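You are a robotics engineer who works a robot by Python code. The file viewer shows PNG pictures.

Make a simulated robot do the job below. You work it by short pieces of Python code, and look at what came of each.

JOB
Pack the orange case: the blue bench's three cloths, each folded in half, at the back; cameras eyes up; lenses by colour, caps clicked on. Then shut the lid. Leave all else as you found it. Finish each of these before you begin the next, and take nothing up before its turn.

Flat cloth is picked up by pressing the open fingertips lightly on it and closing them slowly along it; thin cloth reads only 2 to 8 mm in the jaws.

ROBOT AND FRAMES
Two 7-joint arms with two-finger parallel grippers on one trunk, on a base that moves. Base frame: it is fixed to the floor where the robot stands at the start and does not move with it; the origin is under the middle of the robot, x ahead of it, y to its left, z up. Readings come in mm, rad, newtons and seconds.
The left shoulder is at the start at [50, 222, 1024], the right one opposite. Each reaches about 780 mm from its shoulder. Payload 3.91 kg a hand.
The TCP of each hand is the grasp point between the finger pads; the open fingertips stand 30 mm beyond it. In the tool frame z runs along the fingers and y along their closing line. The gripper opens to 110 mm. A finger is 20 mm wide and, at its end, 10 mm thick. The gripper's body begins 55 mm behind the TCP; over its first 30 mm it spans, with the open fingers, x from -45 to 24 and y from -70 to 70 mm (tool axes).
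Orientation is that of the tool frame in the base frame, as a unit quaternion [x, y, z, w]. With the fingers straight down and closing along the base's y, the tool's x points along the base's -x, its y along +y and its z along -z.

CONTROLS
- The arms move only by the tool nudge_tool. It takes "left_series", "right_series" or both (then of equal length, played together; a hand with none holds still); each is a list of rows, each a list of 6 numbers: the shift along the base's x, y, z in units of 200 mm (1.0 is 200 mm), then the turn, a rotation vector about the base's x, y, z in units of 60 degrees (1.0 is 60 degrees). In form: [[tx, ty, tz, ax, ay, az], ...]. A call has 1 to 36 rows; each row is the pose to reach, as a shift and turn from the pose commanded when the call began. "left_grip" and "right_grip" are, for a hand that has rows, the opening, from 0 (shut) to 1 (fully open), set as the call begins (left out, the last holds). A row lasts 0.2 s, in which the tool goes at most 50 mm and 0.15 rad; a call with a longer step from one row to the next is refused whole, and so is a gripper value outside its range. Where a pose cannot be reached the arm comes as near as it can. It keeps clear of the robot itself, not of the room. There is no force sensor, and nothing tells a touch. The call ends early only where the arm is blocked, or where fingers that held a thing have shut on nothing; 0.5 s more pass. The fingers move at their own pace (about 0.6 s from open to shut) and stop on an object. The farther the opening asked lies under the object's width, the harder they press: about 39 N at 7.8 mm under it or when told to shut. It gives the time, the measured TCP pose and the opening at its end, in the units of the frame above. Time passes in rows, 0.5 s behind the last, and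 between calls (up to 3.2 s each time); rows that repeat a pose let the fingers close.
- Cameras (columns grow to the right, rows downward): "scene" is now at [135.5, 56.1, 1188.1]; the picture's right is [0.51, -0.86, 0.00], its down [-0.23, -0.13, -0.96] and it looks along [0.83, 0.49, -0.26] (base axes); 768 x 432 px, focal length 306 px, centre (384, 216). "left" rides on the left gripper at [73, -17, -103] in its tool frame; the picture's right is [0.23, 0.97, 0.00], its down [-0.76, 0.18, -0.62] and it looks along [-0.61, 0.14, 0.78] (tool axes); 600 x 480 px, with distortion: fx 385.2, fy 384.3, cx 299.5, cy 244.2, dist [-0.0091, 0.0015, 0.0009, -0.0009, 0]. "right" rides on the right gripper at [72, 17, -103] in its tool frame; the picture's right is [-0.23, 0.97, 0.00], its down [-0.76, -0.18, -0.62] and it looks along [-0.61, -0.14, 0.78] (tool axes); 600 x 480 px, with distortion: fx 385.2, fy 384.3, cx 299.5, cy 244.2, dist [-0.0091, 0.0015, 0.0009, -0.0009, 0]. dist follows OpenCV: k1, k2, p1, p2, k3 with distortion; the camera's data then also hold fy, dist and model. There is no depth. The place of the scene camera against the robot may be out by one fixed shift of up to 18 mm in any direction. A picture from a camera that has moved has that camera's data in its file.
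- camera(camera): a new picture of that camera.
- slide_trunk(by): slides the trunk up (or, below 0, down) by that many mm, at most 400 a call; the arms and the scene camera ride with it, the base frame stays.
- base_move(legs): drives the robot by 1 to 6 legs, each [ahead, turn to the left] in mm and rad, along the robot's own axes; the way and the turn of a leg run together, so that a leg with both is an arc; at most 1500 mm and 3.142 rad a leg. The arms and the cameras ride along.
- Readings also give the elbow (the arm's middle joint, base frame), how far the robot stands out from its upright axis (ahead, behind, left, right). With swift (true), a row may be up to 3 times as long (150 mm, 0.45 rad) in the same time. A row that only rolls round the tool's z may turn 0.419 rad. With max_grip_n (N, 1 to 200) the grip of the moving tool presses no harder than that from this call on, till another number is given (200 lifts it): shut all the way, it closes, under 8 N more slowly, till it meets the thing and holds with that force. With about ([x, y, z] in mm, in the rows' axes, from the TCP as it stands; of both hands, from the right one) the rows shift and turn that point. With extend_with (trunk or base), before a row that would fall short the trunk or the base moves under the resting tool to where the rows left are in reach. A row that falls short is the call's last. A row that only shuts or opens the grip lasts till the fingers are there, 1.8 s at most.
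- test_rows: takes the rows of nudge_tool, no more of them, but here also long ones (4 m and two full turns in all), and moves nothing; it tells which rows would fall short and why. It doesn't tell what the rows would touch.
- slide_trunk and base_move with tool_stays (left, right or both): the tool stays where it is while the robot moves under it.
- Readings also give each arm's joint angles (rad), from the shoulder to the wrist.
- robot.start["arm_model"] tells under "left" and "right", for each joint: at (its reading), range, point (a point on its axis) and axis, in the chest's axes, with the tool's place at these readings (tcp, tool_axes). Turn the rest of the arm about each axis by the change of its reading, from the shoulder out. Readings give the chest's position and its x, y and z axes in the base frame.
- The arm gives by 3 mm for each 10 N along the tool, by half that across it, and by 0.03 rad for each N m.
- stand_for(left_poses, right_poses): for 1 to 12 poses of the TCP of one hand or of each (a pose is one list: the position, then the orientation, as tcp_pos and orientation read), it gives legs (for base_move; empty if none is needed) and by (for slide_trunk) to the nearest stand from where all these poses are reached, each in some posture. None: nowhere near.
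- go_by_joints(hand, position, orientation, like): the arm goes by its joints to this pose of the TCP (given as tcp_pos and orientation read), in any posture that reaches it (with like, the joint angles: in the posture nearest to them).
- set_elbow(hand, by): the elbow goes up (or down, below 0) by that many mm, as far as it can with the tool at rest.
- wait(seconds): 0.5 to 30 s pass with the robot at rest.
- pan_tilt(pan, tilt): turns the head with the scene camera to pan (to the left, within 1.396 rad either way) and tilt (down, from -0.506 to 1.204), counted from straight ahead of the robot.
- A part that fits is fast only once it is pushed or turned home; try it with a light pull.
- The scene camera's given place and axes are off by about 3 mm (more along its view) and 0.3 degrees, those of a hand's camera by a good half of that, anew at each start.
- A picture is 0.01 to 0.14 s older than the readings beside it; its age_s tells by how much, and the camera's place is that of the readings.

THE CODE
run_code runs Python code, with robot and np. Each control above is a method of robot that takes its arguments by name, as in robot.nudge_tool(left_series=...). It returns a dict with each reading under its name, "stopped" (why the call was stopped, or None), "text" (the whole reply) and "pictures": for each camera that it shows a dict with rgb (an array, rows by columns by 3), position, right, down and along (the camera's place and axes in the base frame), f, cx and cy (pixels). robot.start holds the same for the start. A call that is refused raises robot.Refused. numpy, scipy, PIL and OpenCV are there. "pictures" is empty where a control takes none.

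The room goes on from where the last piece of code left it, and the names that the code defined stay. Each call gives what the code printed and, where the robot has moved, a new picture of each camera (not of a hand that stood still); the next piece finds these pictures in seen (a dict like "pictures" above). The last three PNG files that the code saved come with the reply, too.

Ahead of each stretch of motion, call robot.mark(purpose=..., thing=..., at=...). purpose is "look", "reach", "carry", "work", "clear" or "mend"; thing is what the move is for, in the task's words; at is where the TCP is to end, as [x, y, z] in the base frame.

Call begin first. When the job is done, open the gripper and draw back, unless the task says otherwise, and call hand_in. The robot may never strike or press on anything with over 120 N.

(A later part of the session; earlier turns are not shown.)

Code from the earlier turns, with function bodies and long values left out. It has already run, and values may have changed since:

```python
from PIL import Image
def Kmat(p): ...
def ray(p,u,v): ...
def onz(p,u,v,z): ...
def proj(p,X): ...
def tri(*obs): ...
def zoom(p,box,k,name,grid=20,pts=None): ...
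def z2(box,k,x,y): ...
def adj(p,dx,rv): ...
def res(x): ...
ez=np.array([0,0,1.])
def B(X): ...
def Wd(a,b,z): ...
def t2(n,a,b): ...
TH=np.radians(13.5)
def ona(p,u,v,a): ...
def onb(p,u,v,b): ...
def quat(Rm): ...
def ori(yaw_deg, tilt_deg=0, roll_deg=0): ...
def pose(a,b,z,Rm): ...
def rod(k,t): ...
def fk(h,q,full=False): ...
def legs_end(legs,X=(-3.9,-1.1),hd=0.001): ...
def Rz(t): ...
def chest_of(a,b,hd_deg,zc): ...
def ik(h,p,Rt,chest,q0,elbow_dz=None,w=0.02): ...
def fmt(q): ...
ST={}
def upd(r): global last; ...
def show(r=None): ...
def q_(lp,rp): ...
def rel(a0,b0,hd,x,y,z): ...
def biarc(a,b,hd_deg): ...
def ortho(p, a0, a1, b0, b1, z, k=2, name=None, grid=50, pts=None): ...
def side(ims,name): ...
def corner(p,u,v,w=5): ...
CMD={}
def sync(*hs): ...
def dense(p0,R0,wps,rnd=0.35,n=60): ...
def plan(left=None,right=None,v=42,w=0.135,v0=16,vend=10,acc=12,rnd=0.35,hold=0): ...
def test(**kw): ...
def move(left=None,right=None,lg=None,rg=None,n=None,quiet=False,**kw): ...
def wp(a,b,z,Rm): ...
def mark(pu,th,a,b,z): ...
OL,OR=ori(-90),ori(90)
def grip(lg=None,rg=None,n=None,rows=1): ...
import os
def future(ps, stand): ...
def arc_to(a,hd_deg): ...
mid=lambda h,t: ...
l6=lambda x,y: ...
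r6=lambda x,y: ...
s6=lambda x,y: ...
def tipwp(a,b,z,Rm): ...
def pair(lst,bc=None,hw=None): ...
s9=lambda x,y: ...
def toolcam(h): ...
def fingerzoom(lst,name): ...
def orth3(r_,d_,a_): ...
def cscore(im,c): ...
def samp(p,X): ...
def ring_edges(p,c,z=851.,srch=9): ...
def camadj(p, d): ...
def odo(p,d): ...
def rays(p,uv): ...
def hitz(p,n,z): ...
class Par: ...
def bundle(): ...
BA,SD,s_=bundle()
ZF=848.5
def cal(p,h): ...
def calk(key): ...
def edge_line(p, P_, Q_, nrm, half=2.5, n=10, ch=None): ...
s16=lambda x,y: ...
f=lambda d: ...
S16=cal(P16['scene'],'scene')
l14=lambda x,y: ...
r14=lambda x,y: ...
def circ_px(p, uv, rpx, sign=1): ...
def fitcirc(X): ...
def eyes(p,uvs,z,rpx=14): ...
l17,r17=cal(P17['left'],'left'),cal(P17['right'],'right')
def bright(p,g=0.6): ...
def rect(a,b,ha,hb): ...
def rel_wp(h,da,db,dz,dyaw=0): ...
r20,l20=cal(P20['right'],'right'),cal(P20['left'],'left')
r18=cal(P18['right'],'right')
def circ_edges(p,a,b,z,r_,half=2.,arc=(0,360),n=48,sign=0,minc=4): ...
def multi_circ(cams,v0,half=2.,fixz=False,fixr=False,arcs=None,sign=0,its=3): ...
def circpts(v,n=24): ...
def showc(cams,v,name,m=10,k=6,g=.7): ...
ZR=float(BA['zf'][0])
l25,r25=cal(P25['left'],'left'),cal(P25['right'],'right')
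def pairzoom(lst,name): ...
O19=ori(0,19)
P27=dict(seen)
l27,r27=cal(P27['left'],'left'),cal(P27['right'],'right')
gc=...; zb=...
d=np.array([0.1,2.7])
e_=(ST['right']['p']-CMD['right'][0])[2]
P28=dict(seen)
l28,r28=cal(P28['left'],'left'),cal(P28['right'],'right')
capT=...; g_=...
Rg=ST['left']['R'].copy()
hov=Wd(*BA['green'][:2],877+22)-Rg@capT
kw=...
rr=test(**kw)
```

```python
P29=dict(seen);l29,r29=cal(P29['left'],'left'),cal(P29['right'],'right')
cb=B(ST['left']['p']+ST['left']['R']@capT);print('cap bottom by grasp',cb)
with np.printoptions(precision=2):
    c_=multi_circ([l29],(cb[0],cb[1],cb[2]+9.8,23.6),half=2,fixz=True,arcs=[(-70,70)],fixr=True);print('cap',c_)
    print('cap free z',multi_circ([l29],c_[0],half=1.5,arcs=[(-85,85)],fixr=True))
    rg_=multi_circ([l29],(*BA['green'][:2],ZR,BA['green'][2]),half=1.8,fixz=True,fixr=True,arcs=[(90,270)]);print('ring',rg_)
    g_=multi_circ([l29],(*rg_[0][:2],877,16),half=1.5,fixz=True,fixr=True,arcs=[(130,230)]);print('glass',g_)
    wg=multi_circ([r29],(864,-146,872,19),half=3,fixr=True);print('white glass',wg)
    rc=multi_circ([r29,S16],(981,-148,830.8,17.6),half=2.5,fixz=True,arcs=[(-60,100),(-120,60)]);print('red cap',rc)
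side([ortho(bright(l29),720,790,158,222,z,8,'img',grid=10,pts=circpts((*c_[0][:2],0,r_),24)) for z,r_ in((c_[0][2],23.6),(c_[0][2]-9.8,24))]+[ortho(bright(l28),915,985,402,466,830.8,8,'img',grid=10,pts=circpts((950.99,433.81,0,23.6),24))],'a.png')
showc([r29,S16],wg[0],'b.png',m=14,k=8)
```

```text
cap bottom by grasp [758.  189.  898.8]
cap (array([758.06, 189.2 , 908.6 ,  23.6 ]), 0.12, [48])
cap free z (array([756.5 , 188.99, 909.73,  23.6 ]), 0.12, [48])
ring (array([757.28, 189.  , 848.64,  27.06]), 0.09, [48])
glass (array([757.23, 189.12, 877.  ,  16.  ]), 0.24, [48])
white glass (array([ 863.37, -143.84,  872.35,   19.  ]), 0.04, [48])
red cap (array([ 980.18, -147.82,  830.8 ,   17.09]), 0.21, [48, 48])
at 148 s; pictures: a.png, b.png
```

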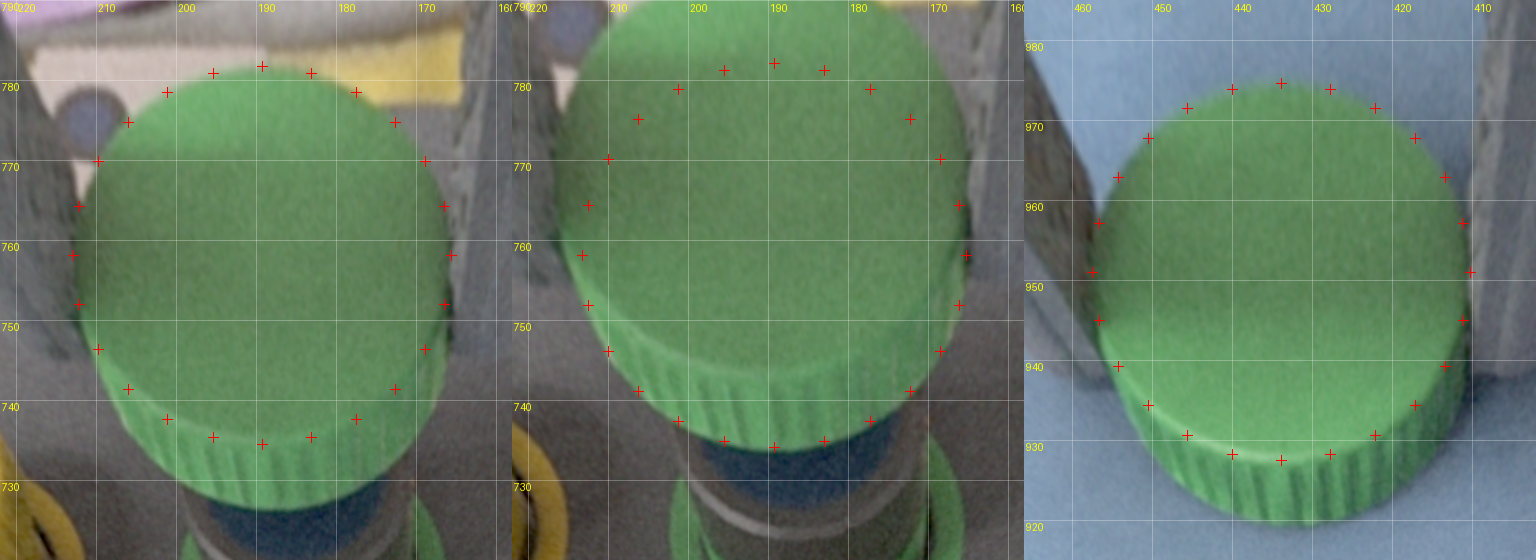

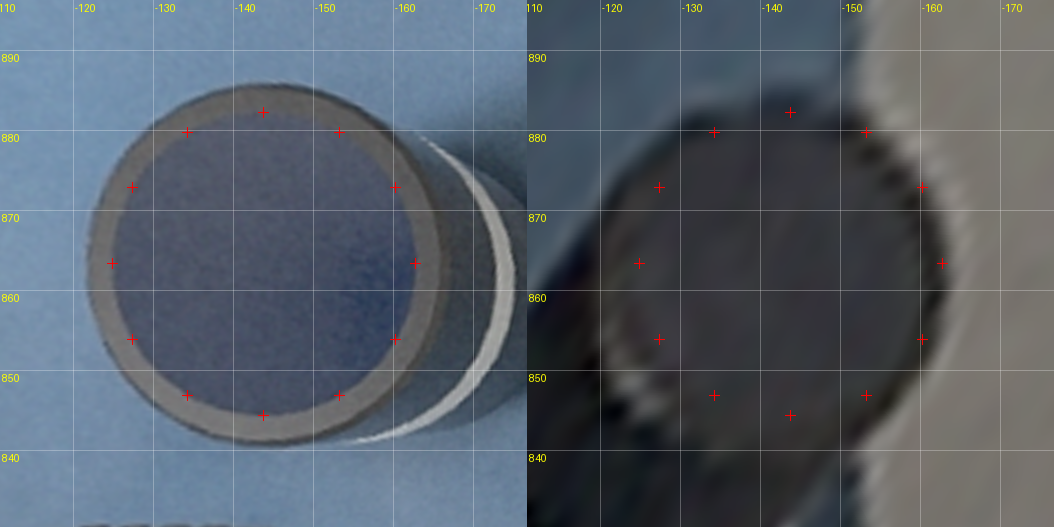

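```python
d=np.array([-.4,-.1]);sync('right');z0=CMD['left'][0][2]
mark("carry","green cap",752,189,906)
move(left=[rel_wp('left',*d,914-z0),rel_wp('left',*d,906-z0)],right=[wp(863.5,-143.3,900,OR),wp(863.5,-143.3,885,OR)],v=14,v0=8,vend=3,acc=2,rnd=0)
if (ST['left']['p']-CMD['left'][0])[2]<1.0:
    mark("work","green cap",753,189,896.5)
    move(left=[rel_wp('left',0,0,902.3-906),rel_wp('left',.8,0,896.5-906)],right=[rel_wp('right',0,0,0)]*2,rg=0,n=30,v=2.5,v0=2.5,vend=2,hold=1,rnd=0)
```

```text
t 149.8 stopped None {"left joints allow a turn about the tool's z of": [4.538, -2.443], "right joints allow a turn about the tool's z of": [4.363, -1.571]}
  left [751.8 189.5 906.3] z-axis [ 32.4  -0.  -94.6] y-axis [ -0.2 100.   -0.1] w 46.6 [ 1.27  0.18 -1.53  1.57  0.95 -1.50  1.40]
  right [ 864.3 -142.9  885.4] z-axis [  -0.3    0.  -100. ] y-axis [-100.     0.     0.3] w 63.7 [ 1.31  0.61 -1.40  0.76  1.41 -1.43 -1.44]
  base [279.7 216.7] -0.32 chest [ 284.6  216.5 1182.2] out [640.0, 290.0, 310.0, 460.0] head [-0.002, 0.799]
  err left [-0.2 -0.3  0.3] [0. 0. 0.] rows 6
  err right [0.8 0.4 0.4] [ 0.3  2.8 -0.2] rows 6
t 151.1 stopped None {"left joints allow a turn about the tool's z of": [4.538, -2.443], "right joints allow a turn about the tool's z of": [4.363, -1.571]}
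  left [752.3 189.4 901.4] z-axis [ 32.5  -0.5 -94.6] y-axis [  0.1 100.   -0.5] w 46.6 [ 1.26  0.18 -1.53  1.55  0.94 -1.49  1.40]
  right [ 863.5 -142.6  886. ] z-axis [   0.4   -0.2 -100. ] y-axis [-100.    -0.3   -0.4] w 44.9 [ 1.31  0.62 -1.40  0.77  1.41 -1.43 -1.43]
  base [279.7 216.7] -0.32 chest [ 283.8  216.6 1182.3] out [640.0, 290.0, 310.0, 460.0] head [-0.002, 0.799]
  err left [-0.5 -0.4  4.9] [-3.9 -1.9 -2.4] rows 5
  err right [-0.   0.7  1. ] [-1.9 -4.   2.6] rows 5
at 151 s; pictures: scene, right, left
```

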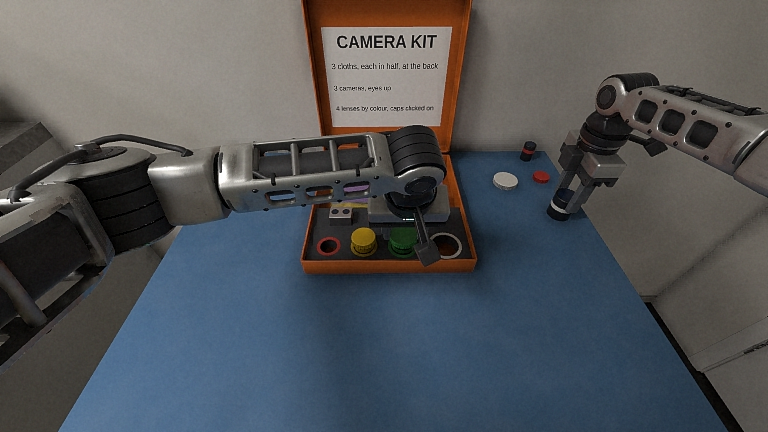

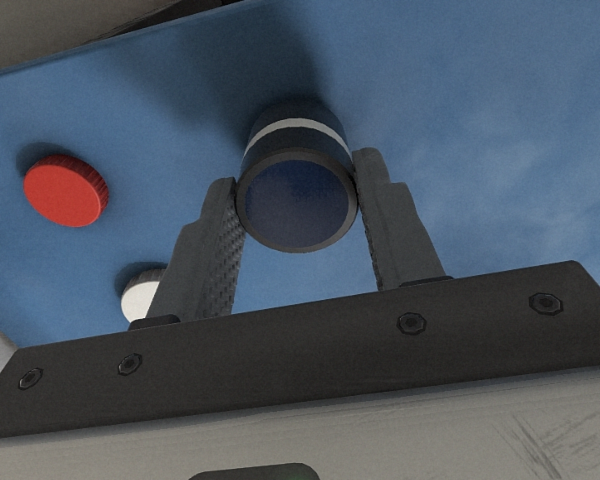

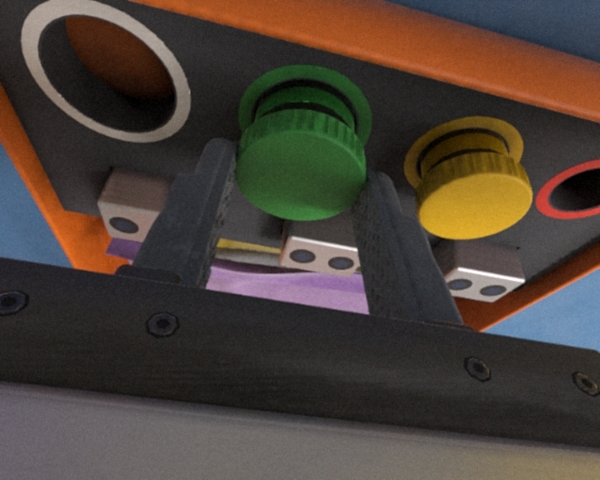

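```python
P30=dict(seen)
mark("work","green cap",752,189,909)
move(left=[rel_wp('left',-.6,0,909-CMD['left'][0][2])],v=6,v0=5,vend=3,acc=2)
a_=robot.camera(camera='scene')['pictures']['scene'];b_=robot.camera(camera='left')['pictures']['left']
pairzoom([(P30['left'],(230,50,380,170),5),(b_,(230,50,380,170),5)],'a.png')
```

```text
t 151.9 stopped None {"left joints allow a turn about the tool's z of": [4.538, -2.443]}
  left [752.2 189.3 908.9] z-axis [ 32.2  -0.2 -94.7] y-axis [ -0.2 100.   -0.3] w 46.6 [ 1.27  0.17 -1.52  1.57  0.95 -1.51  1.40]
  right [ 864.2 -143.   886. ] z-axis [   0.3   -0.  -100. ] y-axis [-100.     0.    -0.3] w 44.9 [ 1.31  0.62 -1.40  0.77  1.41 -1.43 -1.43]
  base [279.7 216.7] -0.32 chest [ 284.6  216.5 1182.2] out [640.0, 290.0, 310.0, 460.0] head [-0.002, 0.799]
  err left [-0.  -0.5 -0.1] [-1.7  2.2 -0.3] rows 3
at 152 s; pictures: scene, left, a.png
```

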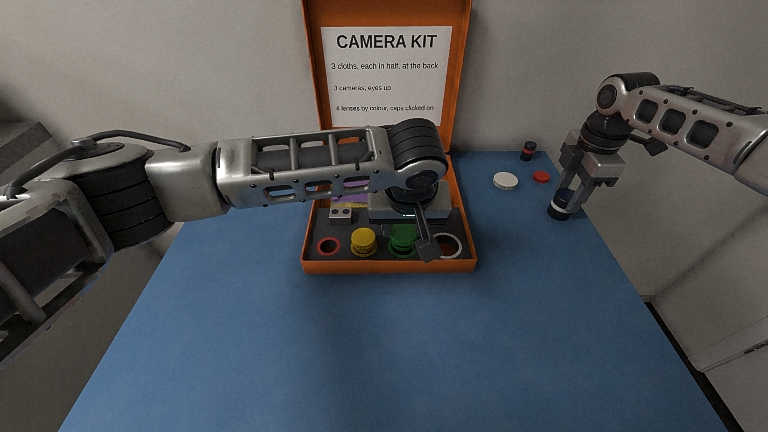

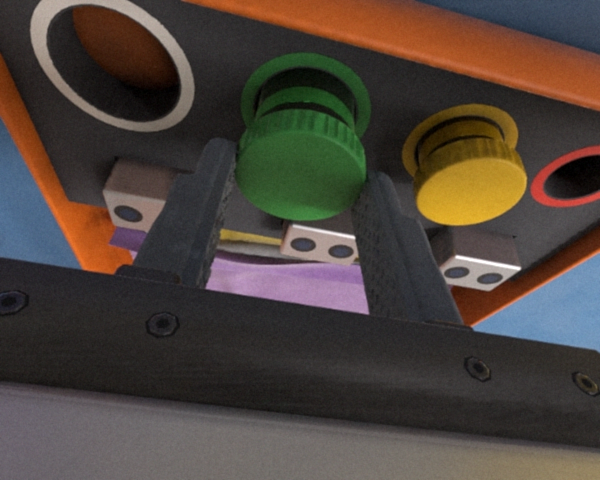

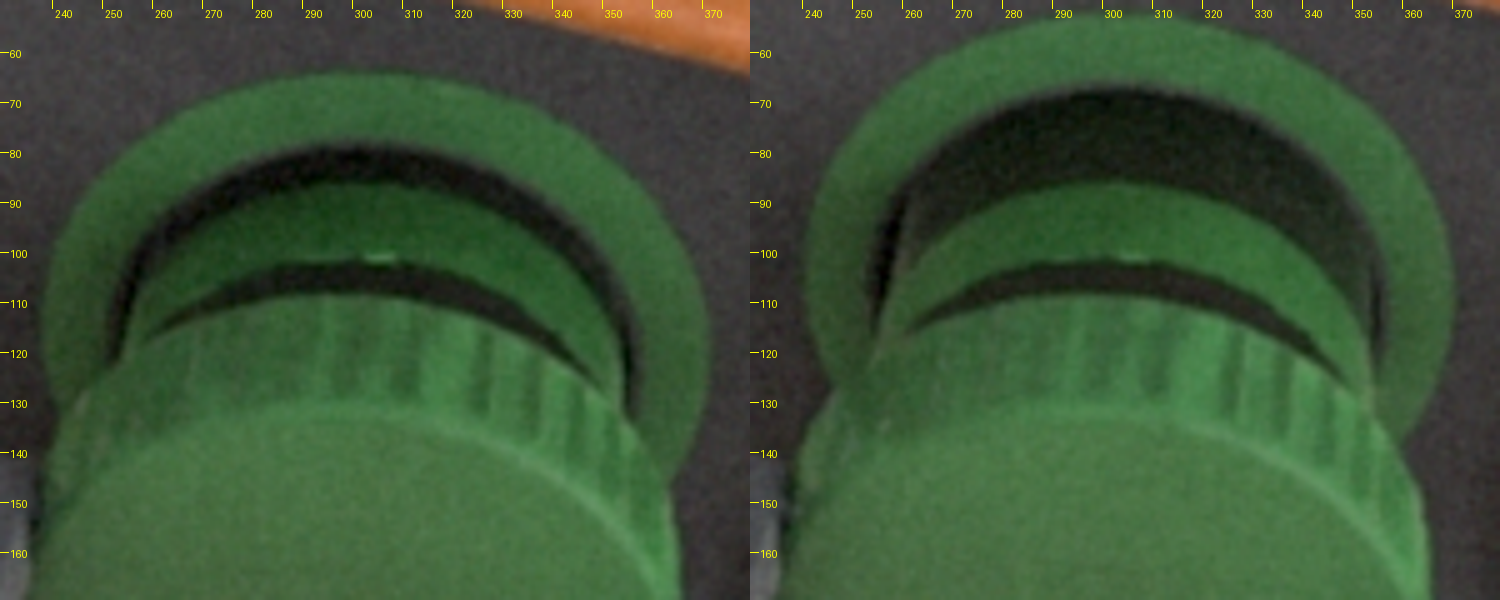

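```python
r30=cal(P30['right'],'right')
with np.printoptions(precision=2):
    wg=multi_circ([r30,r29],(863.5,-143.3,871.5,19),half=1.5);print(wg)
    g_=multi_circ([r30],(863.5,-143.3,871,19),half=1.5,fixr=True);print('glass',g_)
    oT=ST['right']['R'].T@(Wd(*g_[0][:2],821.)-ST['right']['p']);print(oT);wtop=g_[0][2]-ST['right']['p'][2]
    rc=multi_circ([r30,r29],(980.2,-147.8,830.8,17.6),half=2.,fixz=True,arcs=[(-60,100),(-60,100)]);print('red cap',rc)
mark("clear","green cap",752,189,901)
move(left=[rel_wp('left',0,0,901.3-CMD['left'][0][2])],v=5,v0=5,vend=3,acc=2)
grip(lg=57,n=30)
def oriA(az,tilt,spin=0):
    # fingers lean by tilt toward azimuth az (from +a, to the left); spin 0: camera underneath, 180: camera on top
    return Rz(np.radians(az))@ori(spin,tilt)
tgt=Wd(*BA['white'][:2],ZF+3.3)-OR@oT
sync('right')
PARK=wp(745,500,1110,oriA(-22,62))
kw=dict(left=[wp(748,192,965,O19),wp(745,420,1075,oriA(-15,48)),PARK],right=[wp(863,-142,955,OR),(tgt+Wd(3,-8,42),OR),(tgt,OR)],v=40,v0=10,vend=5,acc=7)
rr=test(**kw)
mark("carry","white lens",*B(tgt))
if 'every row is in reach' in rr['text']: move(**kw)
```

```text
(array([ 863.1 , -144.54,  873.88,   18.8 ]), 0.09, [48, 48])
glass (array([ 863.19, -143.53,  872.36,   19.  ]), 0.05, [48])
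[ 0.52  1.19 65.  ]
red cap (array([ 979.54, -148.26,  830.8 ,   17.68]), 0.07, [48, 48])
t 152.6 stopped None {"left joints allow a turn about the tool's z of": [4.538, -2.443]}
  left [752.7 189.5 901.5] z-axis [ 32.3  -0.3 -94.6] y-axis [  0.  100.   -0.3] w 46.6 [ 1.26  0.17 -1.53  1.55  0.94 -1.49  1.40]
  right [ 864.2 -143.   886. ] z-axis [   0.4   -0.2 -100. ] y-axis [-100.     0.    -0.4] w 44.9 [ 1.31  0.62 -1.40  0.77  1.41 -1.43 -1.43]
  base [279.7 216.7] -0.32 chest [ 284.6  216.5 1182.3] out [640.0, 290.0, 310.0, 460.0] head [-0.002, 0.799]
  err left [ 0.5 -0.3  0.2] [-1.6  0.2 -2.3] rows 2
t 153.1 stopped None {"left joints allow a turn about the tool's z of": [4.538, -2.443]}
  left [751.6 189.4 901.5] z-axis [ 32.3  -0.3 -94.6] y-axis [  0.  100.   -0.3] w 56.6 [ 1.26  0.17 -1.53  1.56  0.94 -1.49  1.40]
  right [ 864.2 -143.   886. ] z-axis [   0.4   -0.2 -100. ] y-axis [-100.     0.    -0.4] w 44.9 [ 1.31  0.62 -1.40  0.77  1.41 -1.43 -1.43]
  base [279.7 216.7] -0.32 chest [ 284.6  216.5 1182.2] out [640.0, 290.0, 310.0, 460.0] head [-0.002, 0.799]
  err left [-0.6 -0.5  0.2]
14 rows: every row is in reach
t 156.9 stopped None {"left joints allow a turn about the tool's z of": [3.491, -2.269], "right joints allow a turn about the tool's z of": [3.665, -2.443]}
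  left [ 744.3  499.  1110.2] z-axis [ 82.  -33.  -46.8] y-axis [37.4 92.7  0.3] w 56.6 [ 1.36  1.57 -1.29  2.28  1.09 -0.63  0.59]
  right [759.6 114.3 916.3] z-axis [   0.3   -0.  -100. ] y-axis [-100.     0.    -0.3] w 44.9 [ 1.32  0.47 -1.47  1.54  1.35 -1.55 -0.52]
  base [279.7 216.7] -0.32 chest [ 284.7  216.5 1182.2] out [530.0, 290.0, 580.0, 400.0] head [-0.002, 0.799]
  err left [-0.7 -1.   0.2] [ 1.9 -2.2  0.3] rows 14
  err right [-0.1  0.2 -0.5] [-0.3 -2.8 -0.2] rows 14
at 157 s; pictures: scene, right, left
```

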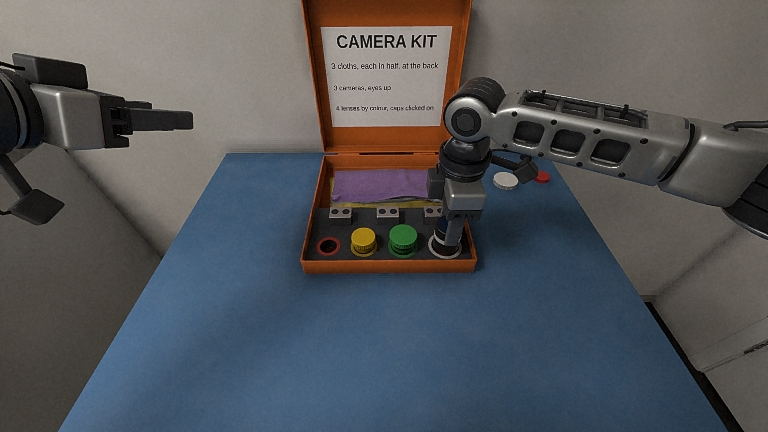

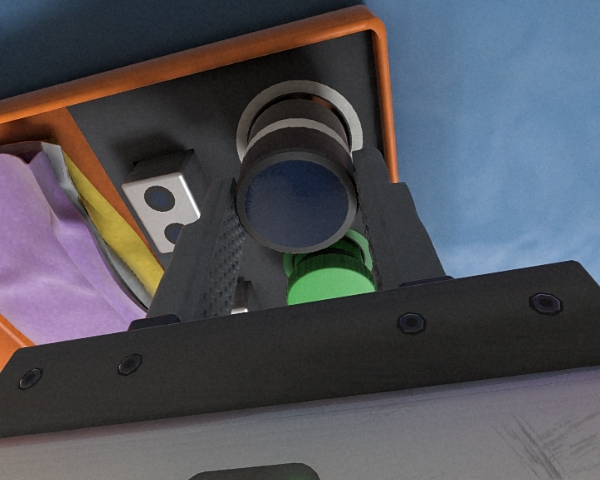

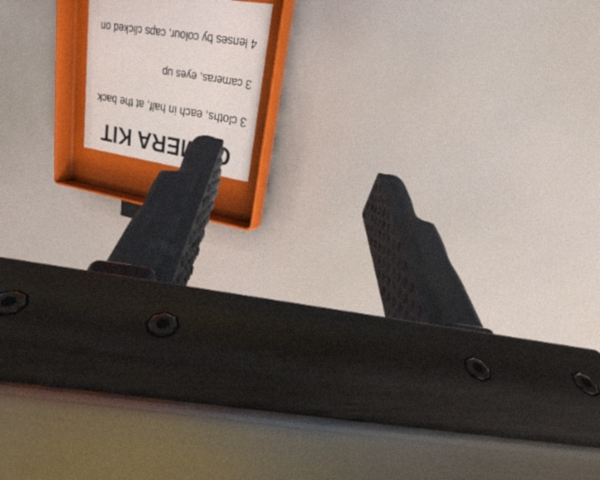

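```python
P31=dict(seen);r31=cal(P31['right'],'right')
with np.printoptions(precision=2):
    g_=multi_circ([r31],(758.5,113.6,ST['right']['p'][2]-13.1,18.95),half=1.5,fixz=True);print('glass',g_)
    rg_=multi_circ([r31],(*BA['white'][:2],ZR,BA['white'][2]),half=1.8,fixz=True,fixr=True,arcs=[(185,355)]);print('ring',rg_)
    zb=ST['right']['p'][2]-65
    bt=multi_circ([r31],(*g_[0][:2],zb,23),half=1.,fixz=True,fixr=True,arcs=[(225,315)]);print('bottom',bt)
    d=rg_[0][:2]-g_[0][:2];print(d)
zoom(bright(r31),(225,70,375,260),5,'a.png',pts=proj(r31,[Wd(g_[0][0]+23*np.cos(t),g_[0][1]+23*np.sin(t),zb) for t in np.radians(np.arange(180,361,15))]))
if np.linalg.norm(d)<2 and np.linalg.norm(bt[0][:2]-g_[0][:2])<1:
    mark("carry","white lens",759,114,892)
    move(right=[rel_wp('right',*d,-1.),rel_wp('right',*d,-9)],v=3,v0=2,vend=3,acc=1,rnd=0)
    if (ST['right']['p']-CMD['right'][0])[2]<0.8:
        move(right=[rel_wp('right',0,0,891.7-CMD['right'][0][2])],v=6,v0=5,vend=3,acc=3)
```

```text
glass (array([759.15, 113.06, 903.2 ,  18.92]), 0.07, [48])
ring (array([758.38, 113.61, 848.64,  30.04]), 0.04, [48])
bottom (array([759.21, 113.51, 851.3 ,  23.  ]), 0.04, [48])
[-0.78  0.55]
t 158.1 stopped None {"right joints allow a turn about the tool's z of": [3.84, -2.443]}
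  left [ 744.5  499.3 1109.7] z-axis [ 82.  -33.  -46.8] y-axis [37.4 92.7  0.3] w 56.6 [ 1.36  1.57 -1.29  2.28  1.09 -0.63  0.59]
  right [758.9 115.2 907.5] z-axis [   0.3   -0.  -100. ] y-axis [-100.     0.    -0.3] w 44.9 [ 1.31  0.47 -1.48  1.53  1.33 -1.53 -0.52]
  base [279.7 216.7] -0.32 chest [ 284.7  216.5 1182.2] out [530.0, 290.0, 580.0, 400.0] head [-0.002, 0.799]
  err right [-0.1  0.5 -0.3] [-0.3 -2.8 -0.2] rows 4
t 159.0 stopped None {"right joints allow a turn about the tool's z of": [3.84, -2.443]}
  left [ 744.3  499.2 1109.8] z-axis [ 82.  -33.  -46.8] y-axis [37.4 92.7  0.3] w 56.6 [ 1.36  1.57 -1.29  2.28  1.09 -0.63  0.59]
  right [759.2 114.8 892. ] z-axis [   0.3   -0.  -100. ] y-axis [-100.     0.    -0.3] w 44.9 [ 1.28  0.47 -1.49  1.51  1.31 -1.51 -0.53]
  base [279.7 216.7] -0.32 chest [ 284.5  216.6 1182.3] out [530.0, 290.0, 580.0, 400.0] head [-0.002, 0.799]
  err right [0.3 0.1 0.3] [-0.3 -2.8 -0.2] rows 3
at 159 s; pictures: scene, right, a.png
```

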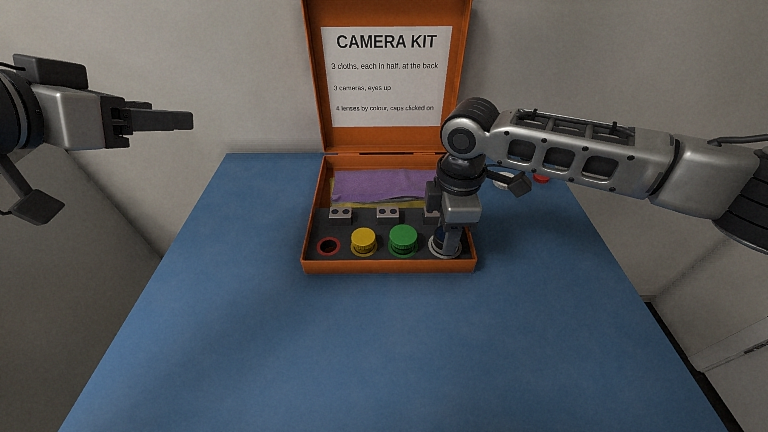

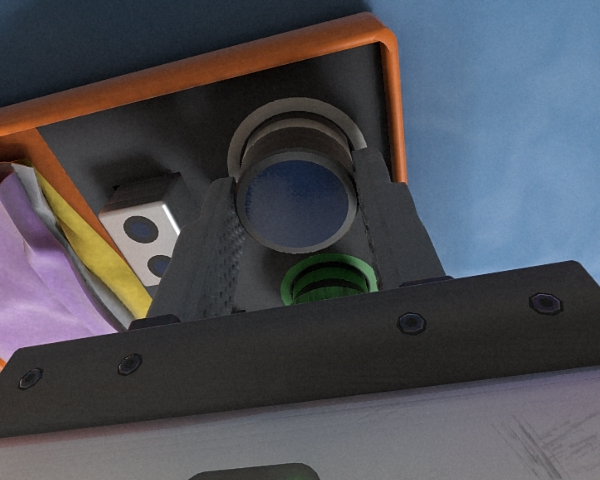

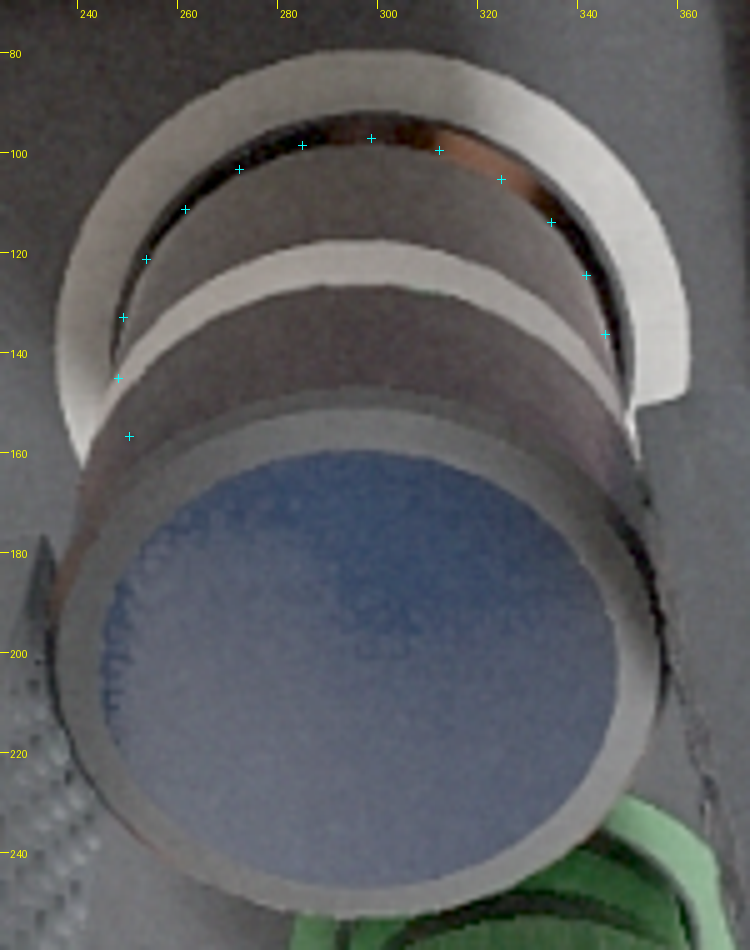

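```python
mark("clear","white lens",759,114,892)
grip(rg=65,n=30)
P32=robot.camera(camera='right')['pictures'];r32=cal(P32['right'],'right')
with np.printoptions(precision=2):
    g_=multi_circ([r32],(758.5,113.6,879,18.95),half=1.5,fixz=True);rg_=multi_circ([r32],(*BA['white'][:2],ZR,BA['white'][2]),half=1.8,fixz=True,fixr=True,arcs=[(185,355)]);print(g_,rg_)
    lens_off=g_[0][:2]-rg_[0][:2];print(lens_off)
    ey=eyes(r32,[tuple(proj(r32,Wd(824.5,126+s*10.5,870.2))) for s in(1,-1)],870.2,15);print('slot3 eyes',ey,'lens from eyes',g_[0][:2]-ey[0]);W_FROM_EYES=g_[0][:2]-ey[0]
r29c=r29
# red lens from the head camera and the right hand's side view
zoom(bright(r29),(0,170,60,250),8,'t1.png',grid=10);zoom(bright(S16),(512,135,545,168),19,'t2.png',grid=5);side([Image.open('t1.png'),Image.open('t2.png')],'a.png');os.remove('t1.png');os.remove('t2.png')
qR=ST['right']['q']
for nm,zc,w_ in(('white cap',1182,tipwp(970,-60,826,oriA(-3,23,180))),('white ring',1182,tipwp(762,114,876,oriA(0,23,180))),('red lens',1030,tipwp(1055,-138,850,oriA(-10,50,180))),('red lens',1030,tipwp(1055,-138,850,oriA(-10,54,180))),('red ring',1030,tipwp(763,325,856,oriA(18,52,180))),('red cap',1030,tipwp(984,-148,827,oriA(-12,28,180))),('red capping',1030,tipwp(762,324,868,oriA(10,28,180))),('red cap',1182,tipwp(984,-148,827,oriA(-12,36,180)))):
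    ch=(Wd(284.6,216.5,zc),Rz(TH+np.radians(-.32)));q0=qR.copy();q0[6]-=1.6
    q,e,el=ik('right',*w_,ch,q0,None,w=.05);print(nm,zc,fmt(q),round(e,1),el)
```

```text
t 159.5 stopped None {"right joints allow a turn about the tool's z of": [3.84, -2.443]}
  left [ 744.4  499.3 1109.6] z-axis [ 82.  -33.  -46.8] y-axis [37.4 92.7  0.3] w 56.6 [ 1.36  1.57 -1.29  2.28  1.09 -0.63  0.59]
  right [759.1 114.9 890.6] z-axis [  -0.2   -0.1 -100. ] y-axis [-100.     0.     0.2] w 65.0 [ 1.28  0.46 -1.49  1.51  1.32 -1.51 -0.53]
  base [279.7 216.7] -0.32 chest [ 284.6  216.6 1182.2] out [530.0, 290.0, 580.0, 400.0] head [-0.002, 0.799]
  err right [ 0.2  0.1 -1.1]
(array([758.72, 113.62, 879.  ,  18.92]), 0.06, [48]) (array([758.56, 113.74, 848.64,  30.04]), 0.03, [48])
[ 0.16 -0.13]
slot3 eyes (array([824.99, 126.03]), np.float64(90.21311217219986), np.float64(20.90875415820837), array([8.74, 7.02])) lens from eyes [-66.27 -12.41]
white cap 1182 [ 1.27  0.35 -1.45  0.56  1.28 -0.95 -2.84] 0.0 [ 323.6 -306.8  -83.5]
white ring 1182 [ 1.23  0.59 -1.52  1.88  0.87 -1.42 -1.82] 0.0 [ 294.1 -371.3  -84.5]
red lens 1030 [ 1.47  0.50 -1.47  0.67  1.09 -0.72 -2.63] 0.0 [ 319.  -348.5  -25.2]
red lens 1030 [ 1.45  0.55 -1.49  0.77  0.98 -0.67 -2.49] 0.0 [ 311.9 -361.7  -30.4]
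red ring 1030 [ 1.39  0.09 -1.54  1.85  0.51 -1.49 -1.71] 0.0 [ 343.7 -230.2  -51.7]
red cap 1030 [ 1.50  0.56 -1.41  0.71  1.26 -1.15 -2.75] 0.0 [ 312.6 -362.9  -15.7]
red capping 1030 [ 1.55 -0.03 -1.45  1.51  1.07 -1.58 -1.81] 0.0 [ 346.9 -193.7   -2.3]
red cap 1182 [ 1.22  0.54 -1.50  0.68  1.14 -0.70 -2.59] 0.0 [ 300.5 -357.   -89.7]
at 160 s; pictures: scene, right, a.png
```

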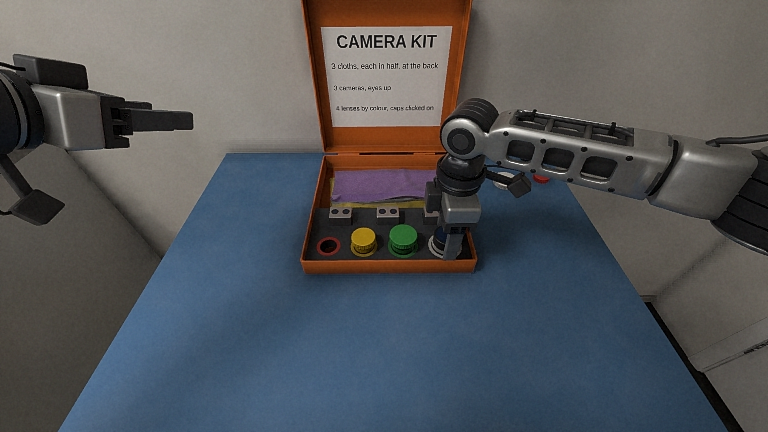

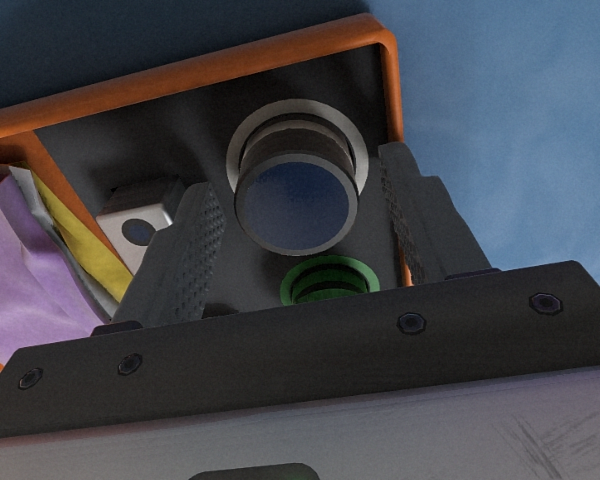

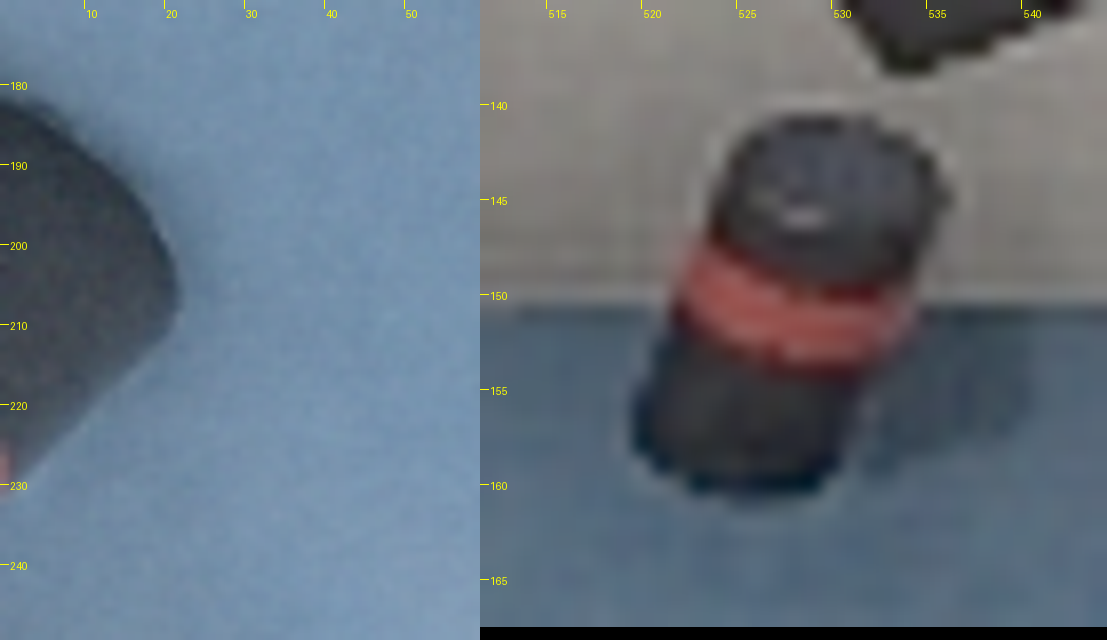

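```python
OW=oriA(-4,26,180);azv=lambda az:np.array([np.cos(np.radians(az)),np.sin(np.radians(az))])
wcap=np.array([966.9,-59.9])
sync('right')
kw=dict(right=[wp(759,114,950,OR),tipwp(935,-48,905,oriA(-4,26,172)),tipwp(*(wcap+4.5*azv(-4)),853,OW)],v=40,v0=10,vend=7,acc=8,w=.145)
rr=test(**kw)
mark("reach","white cap",*B(kw['right'][-1][0]))
if 'every row is in reach' in rr['text']: move(**kw)
```

```text
16 rows: every row is in reach
t 163.2 stopped None {"right joints allow a turn about the tool's z of": [5.76, -0.349]}
  left [ 744.4  499.1 1109.8] z-axis [ 82.1 -32.7 -46.8] y-axis [37.2 92.8  0.3] w 56.6 [ 1.36  1.56 -1.29  2.28  1.09 -0.63  0.59]
  right [957.9 -59.3 880.8] z-axis [ 43.5  -3.3 -90. ] y-axis [ -7.7 -99.7  -0.1] w 65.0 [ 1.33  0.45 -1.56  0.75  1.29 -0.94 -2.67]
  base [279.7 216.7] -0.32 chest [ 284.5  216.5 1181.9] out [710.0, 290.0, 580.0, 390.0] head [-0.002, 0.799]
  err right [-0.3  0.   0.8] [ 0.8  2.6 -7.6] rows 16
at 163 s; pictures: scene, right
```

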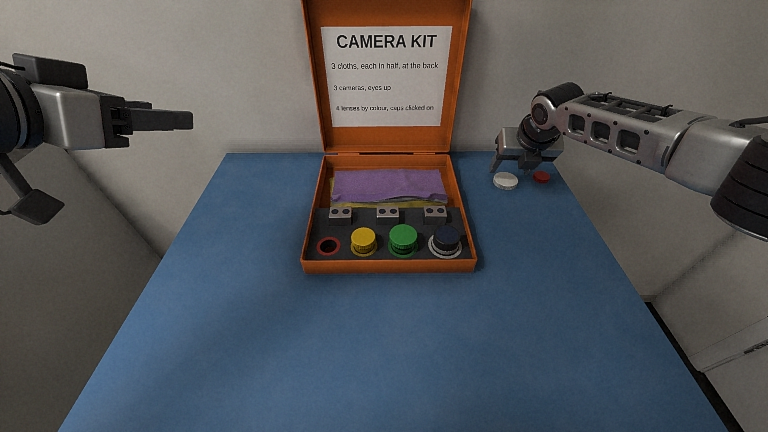

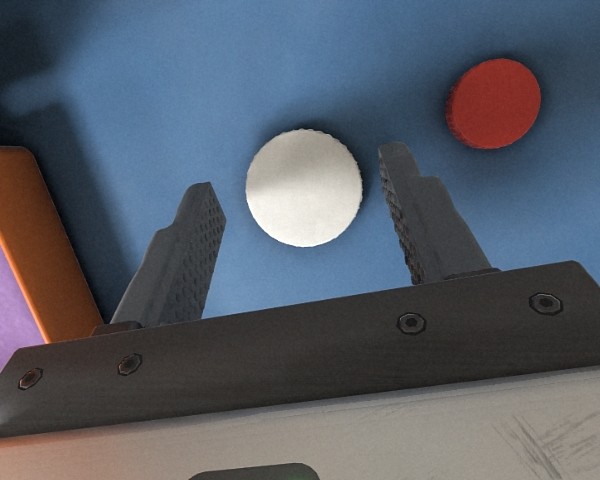

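```python
P33=dict(seen);r33=cal(P33['right'],'right')
with np.printoptions(precision=2):
    wc=multi_circ([r33],(966.9,-59.9,830.8,26.6),half=2.,fixz=True,arcs=[(70,290)]);print('white cap',wc)
    rc=multi_circ([r33,r30,r29],(979.5,-148.3,830.8,17.6),half=2.,fixz=True,arcs=[(190,350),(-60,100),(-60,100)]);print('red cap',rc)
sync('right')
kw=dict(right=[tipwp(*(wc[0][:2]+4.5*azv(-4)),836,OW),tipwp(*(wc[0][:2]+4.5*azv(-4)),826.5,OW)],v=10,v0=7,vend=3,acc=2)
rr=test(**kw)
mark("reach","white cap",*B(kw['right'][-1][0]))
if 'every row is in reach' in rr['text']:
    move(**kw)
    if (ST['right']['p']-CMD['right'][0])[2]<1.2: grip(rg=0,n=30)
```

```text
white cap (array([966.67, -59.98, 830.8 ,  26.92]), 0.06, [48])
red cap (array([ 979.41, -148.4 ,  830.8 ,   17.84]), 0.07, [48, 48, 48])
5 rows: every row is in reach
t 164.5 stopped None {"right joints allow a turn about the tool's z of": [5.76, -0.175]}
  left [ 744.4  499.2 1109.7] z-axis [ 82.  -33.  -46.8] y-axis [37.4 92.7  0.3] w 56.6 [ 1.36  1.57 -1.29  2.28  1.09 -0.63  0.59]
  right [957.9 -59.6 853.5] z-axis [ 43.5  -2.9 -90. ] y-axis [ -6.7 -99.8  -0. ] w 65.0 [ 1.28  0.41 -1.55  0.67  1.29 -0.88 -2.72]
  base [279.7 216.7] -0.32 chest [ 284.6  216.5 1181.9] out [710.0, 290.0, 580.0, 380.0] head [-0.002, 0.799]
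  err right [-0.2 -0.2  0. ] [0.5 2.2 2.8] rows 5
t 165.5 stopped None {"right joints allow a turn about the tool's z of": [5.76, -0.175]}
  left [ 744.4  499.3 1109.7] z-axis [ 82.  -33.  -46.8] y-axis [37.4 92.7  0.3] w 56.6 [ 1.36  1.57 -1.29  2.28  1.09 -0.63  0.59]
  right [957.8 -59.3 853.6] z-axis [ 43.7  -2.7 -89.9] y-axis [ -6.5 -99.8  -0.2] w 52.4 [ 1.28  0.41 -1.55  0.67  1.29 -0.88 -2.72]
  base [279.7 216.7] -0.32 chest [ 284.6  216.5 1181.9] out [710.0, 290.0, 580.0, 380.0] head [-0.002, 0.799]
  err right [-0.2  0.   0.1]
at 166 s; pictures: scene, right
```

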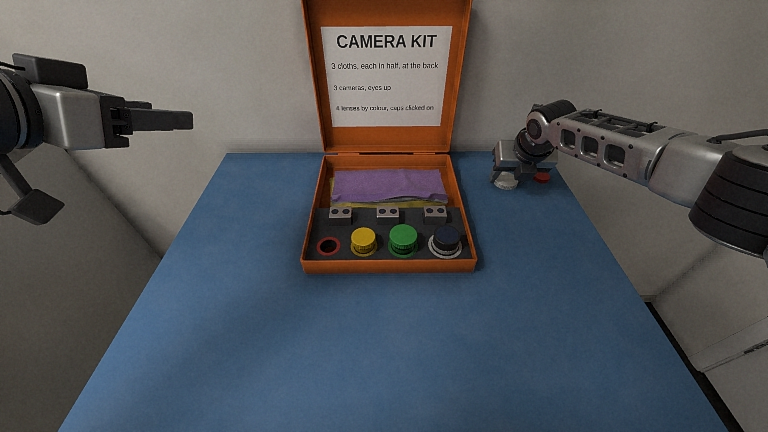

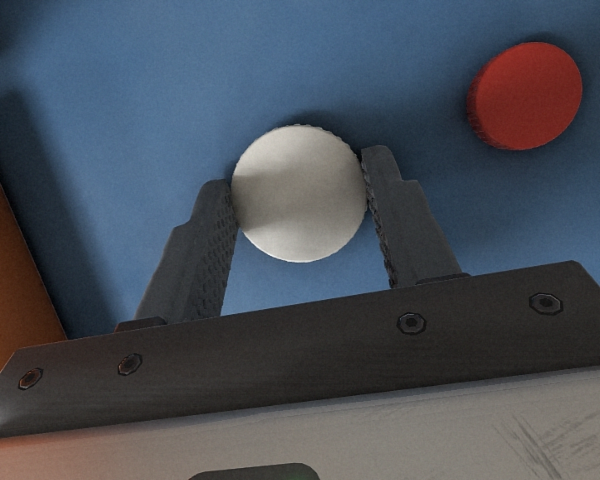

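```python
P34=dict(seen);r34=cal(P34['right'],'right')
with np.printoptions(precision=2):
    c_=multi_circ([r34],(966.7,-60,830.8,26.9),half=1.5,fixz=True,arcs=[(115,245)],fixr=True);print('cap',c_)
    capT=ST['right']['R'].T@(Wd(*c_[0][:2],821.)-ST['right']['p']);print(capT)
Rg=Rz(np.radians(4))@ST['right']['R']
hov=Wd(758.7,113.6,879+12)-Rg@capT
sync('right')
kw=dict(right=[(CMD['right'][0]+Wd(-15,0,85),ST['right']['R']),(hov+Wd(10,-10,22),Rg),(hov,Rg)],v=38,v0=10,vend=6,acc=8)
rr=test(**kw)
mark("carry","white cap",*B(hov))
if 'every row is in reach' in rr['text']: move(**kw)
```

```text
cap (array([966.6 , -60.49, 830.8 ,  26.9 ]), 0.05, [48])
[-6.33  0.64 33.18]
12 rows: every row is in reach
t 168.4 stopped None {"right joints allow a turn about the tool's z of": [5.76, -1.745]}
  left [ 744.4  499.2 1109.7] z-axis [ 82.  -33.  -46.8] y-axis [37.4 92.7  0.3] w 56.6 [ 1.35  1.57 -1.29  2.28  1.09 -0.63  0.60]
  right [749.5 113.9 923.8] z-axis [ 43.6   0.5 -90. ] y-axis [   1.  -100.    -0.1] w 52.2 [ 1.40  0.61 -1.67  1.94  0.92 -1.35 -1.72]
  base [279.7 216.7] -0.32 chest [ 284.5  216.6 1183.2] out [510.0, 290.0, 580.0, 440.0] head [-0.002, 0.799]
  err right [-0.4 -0.3  0.2] [-0.4  2.1  4.5] rows 12
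at 168 s; pictures: scene, right
```

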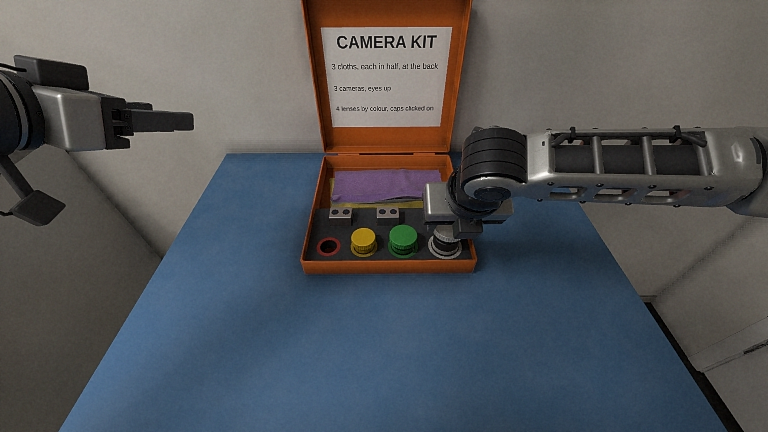

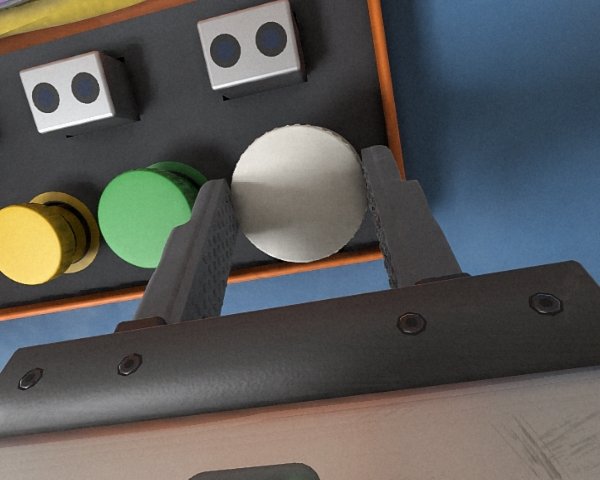

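```python
P35=dict(seen);r35=cal(P35['right'],'right')
with np.printoptions(precision=2):
    e31=multi_circ([r31],(824.5,115.6,870.1,7),half=1.5,fixz=True);print('eye in r31',e31)
    e32=multi_circ([r32],(824.5,115.6,870.1,7),half=1.5,fixz=True);print('eye in r32',e32)
    e35=multi_circ([r35],(824.5,115.6,870.1,7),half=1.5,fixz=True);print('eye now',e35)
    print('eyes now',eyes(r35,[(226,50),(271,38)],870.1,16))
    lens_now=e35[0][:2]+(np.array([758.72,113.62])-e32[0][:2]);print('lens by r32',lens_now,'by r31',e35[0][:2]+np.array([758.38,113.61])+lens_off-e31[0][:2])
    yr=multi_circ([r35],(*BA['yellow'][:2],ZR,BA['yellow'][2]),half=1.8,fixz=True,fixr=True,arcs=[(215,330)]);print('yellow ring off',yr[0][:2]-BA['yellow'][:2])
    cb=B(ST['right']['p']+ST['right']['R']@capT)
    c_=multi_circ([r35],(cb[0],cb[1],cb[2]+9.8,26.9),half=1.5,fixz=True,arcs=[(115,245)],fixr=True);print('cap',c_,cb)
    d=lens_now-c_[0][:2];print(d)
```

```text
eye in r31 (array([824.78, 115.39, 870.1 ,   7.  ]), 0.05, [48])
eye in r32 (array([825.13, 115.6 , 870.1 ,   6.97]), 0.08, [48])
eye now (array([824.98, 115.34, 870.1 ,   7.  ]), 0.04, [48])
eyes now (array([824.97, 125.87]), np.float64(90.1419930049107), np.float64(21.067839437467775), array([6.98, 6.99]))
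lens by r32 [758.58 113.35] by r31 [758.74 113.43]
yellow ring off [0.24 0.37]
cap (array([758.09, 113.39, 900.98,  26.9 ]), 0.05, [48]) [758.28 113.37 891.18]
[ 0.48 -0.03]
at 168 s; pictures: none, as the robot has not moved
```

```python
d=np.array([.55,0.]);z0=CMD['right'][0][2]
mark("carry","white cap",750,114,907.5)
move(right=[rel_wp('right',*d,915-z0),rel_wp('right',*d,907.5-z0)],v=8,v0=6,vend=3,acc=2,rnd=0)
if (ST['right']['p']-CMD['right'][0])[2]<1.2:
    mark("work","white cap",751,114,898.5)
    move(right=[rel_wp('right',0,0,904-907.5),rel_wp('right',1.1,0,898.3-907.5)],v=2.5,v0=2.5,vend=2,hold=1,rnd=0)
    Pa={c:robot.camera(camera=c)['pictures'][c] for c in('scene','right')}
    move(right=[rel_wp('right',-1.1,0,912.5-898.3)],v=6,v0=5,vend=3,acc=2)
    Pb={c:robot.camera(camera=c)['pictures'][c] for c in('scene','right')}
    pairzoom([(Pa['scene'],(420,215,470,265),14),(Pb['scene'],(420,215,470,265),14)],'a.png')
```

```text
t 169.3 stopped None {"right joints allow a turn about the tool's z of": [5.76, -1.745]}
  left [ 744.4  499.3 1109.7] z-axis [ 82.  -33.  -46.8] y-axis [37.4 92.7  0.3] w 56.6 [ 1.35  1.57 -1.29  2.28  1.09 -0.63  0.60]
  right [750.7 113.6 907.3] z-axis [ 43.6   0.5 -90. ] y-axis [   1.  -100.    -0.1] w 52.2 [ 1.37  0.60 -1.69  1.92  0.88 -1.32 -1.72]
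  base [279.7 216.7] -0.32 chest [ 284.6  216.5 1183.1] out [510.0, 290.0, 580.0, 430.0] head [-0.002, 0.799]
  err right [ 0.3 -0.5 -0.2] [-0.4  2.1  4.5] rows 3
t 170.4 stopped None {"right joints allow a turn about the tool's z of": [5.76, -1.745]}
  left [ 743.4  499.3 1110.1] z-axis [ 82.1 -32.7 -46.8] y-axis [37.2 92.8  0.3] w 56.6 [ 1.35  1.57 -1.29  2.28  1.09 -0.63  0.60]
  right [751.3 114.1 903.9] z-axis [ 44.4   0.6 -89.6] y-axis [   1.  -100.    -0.2] w 52.2 [ 1.36  0.60 -1.70  1.91  0.86 -1.31 -1.71]
  base [279.6 216.7] -0.32 chest [ 283.5  216.6 1183.3] out [510.0, 290.0, 580.0, 430.0] head [-0.002, 0.799]
  err right [-0.2 -0.1  5.6] [ 0.6 -6.3  4.9] rows 5
t 171.5 stopped None {"right joints allow a turn about the tool's z of": [5.76, -1.745]}
  left [ 744.5  499.3 1109.9] z-axis [ 82.  -33.  -46.8] y-axis [37.4 92.7  0.3] w 56.6 [ 1.35  1.57 -1.29  2.28  1.09 -0.63  0.60]
  right [750.6 113.8 912. ] z-axis [ 43.6   0.5 -90. ] y-axis [   1.  -100.    -0.1] w 52.2 [ 1.38  0.60 -1.68  1.92  0.89 -1.33 -1.72]
  base [279.7 216.7] -0.32 chest [ 284.7  216.5 1183.1] out [510.0, 290.0, 580.0, 430.0] head [-0.002, 0.799]
  err right [ 0.2 -0.3 -0.5] [-0.4  2.1  4.5] rows 3
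at 171 s; pictures: scene, right, a.png
```

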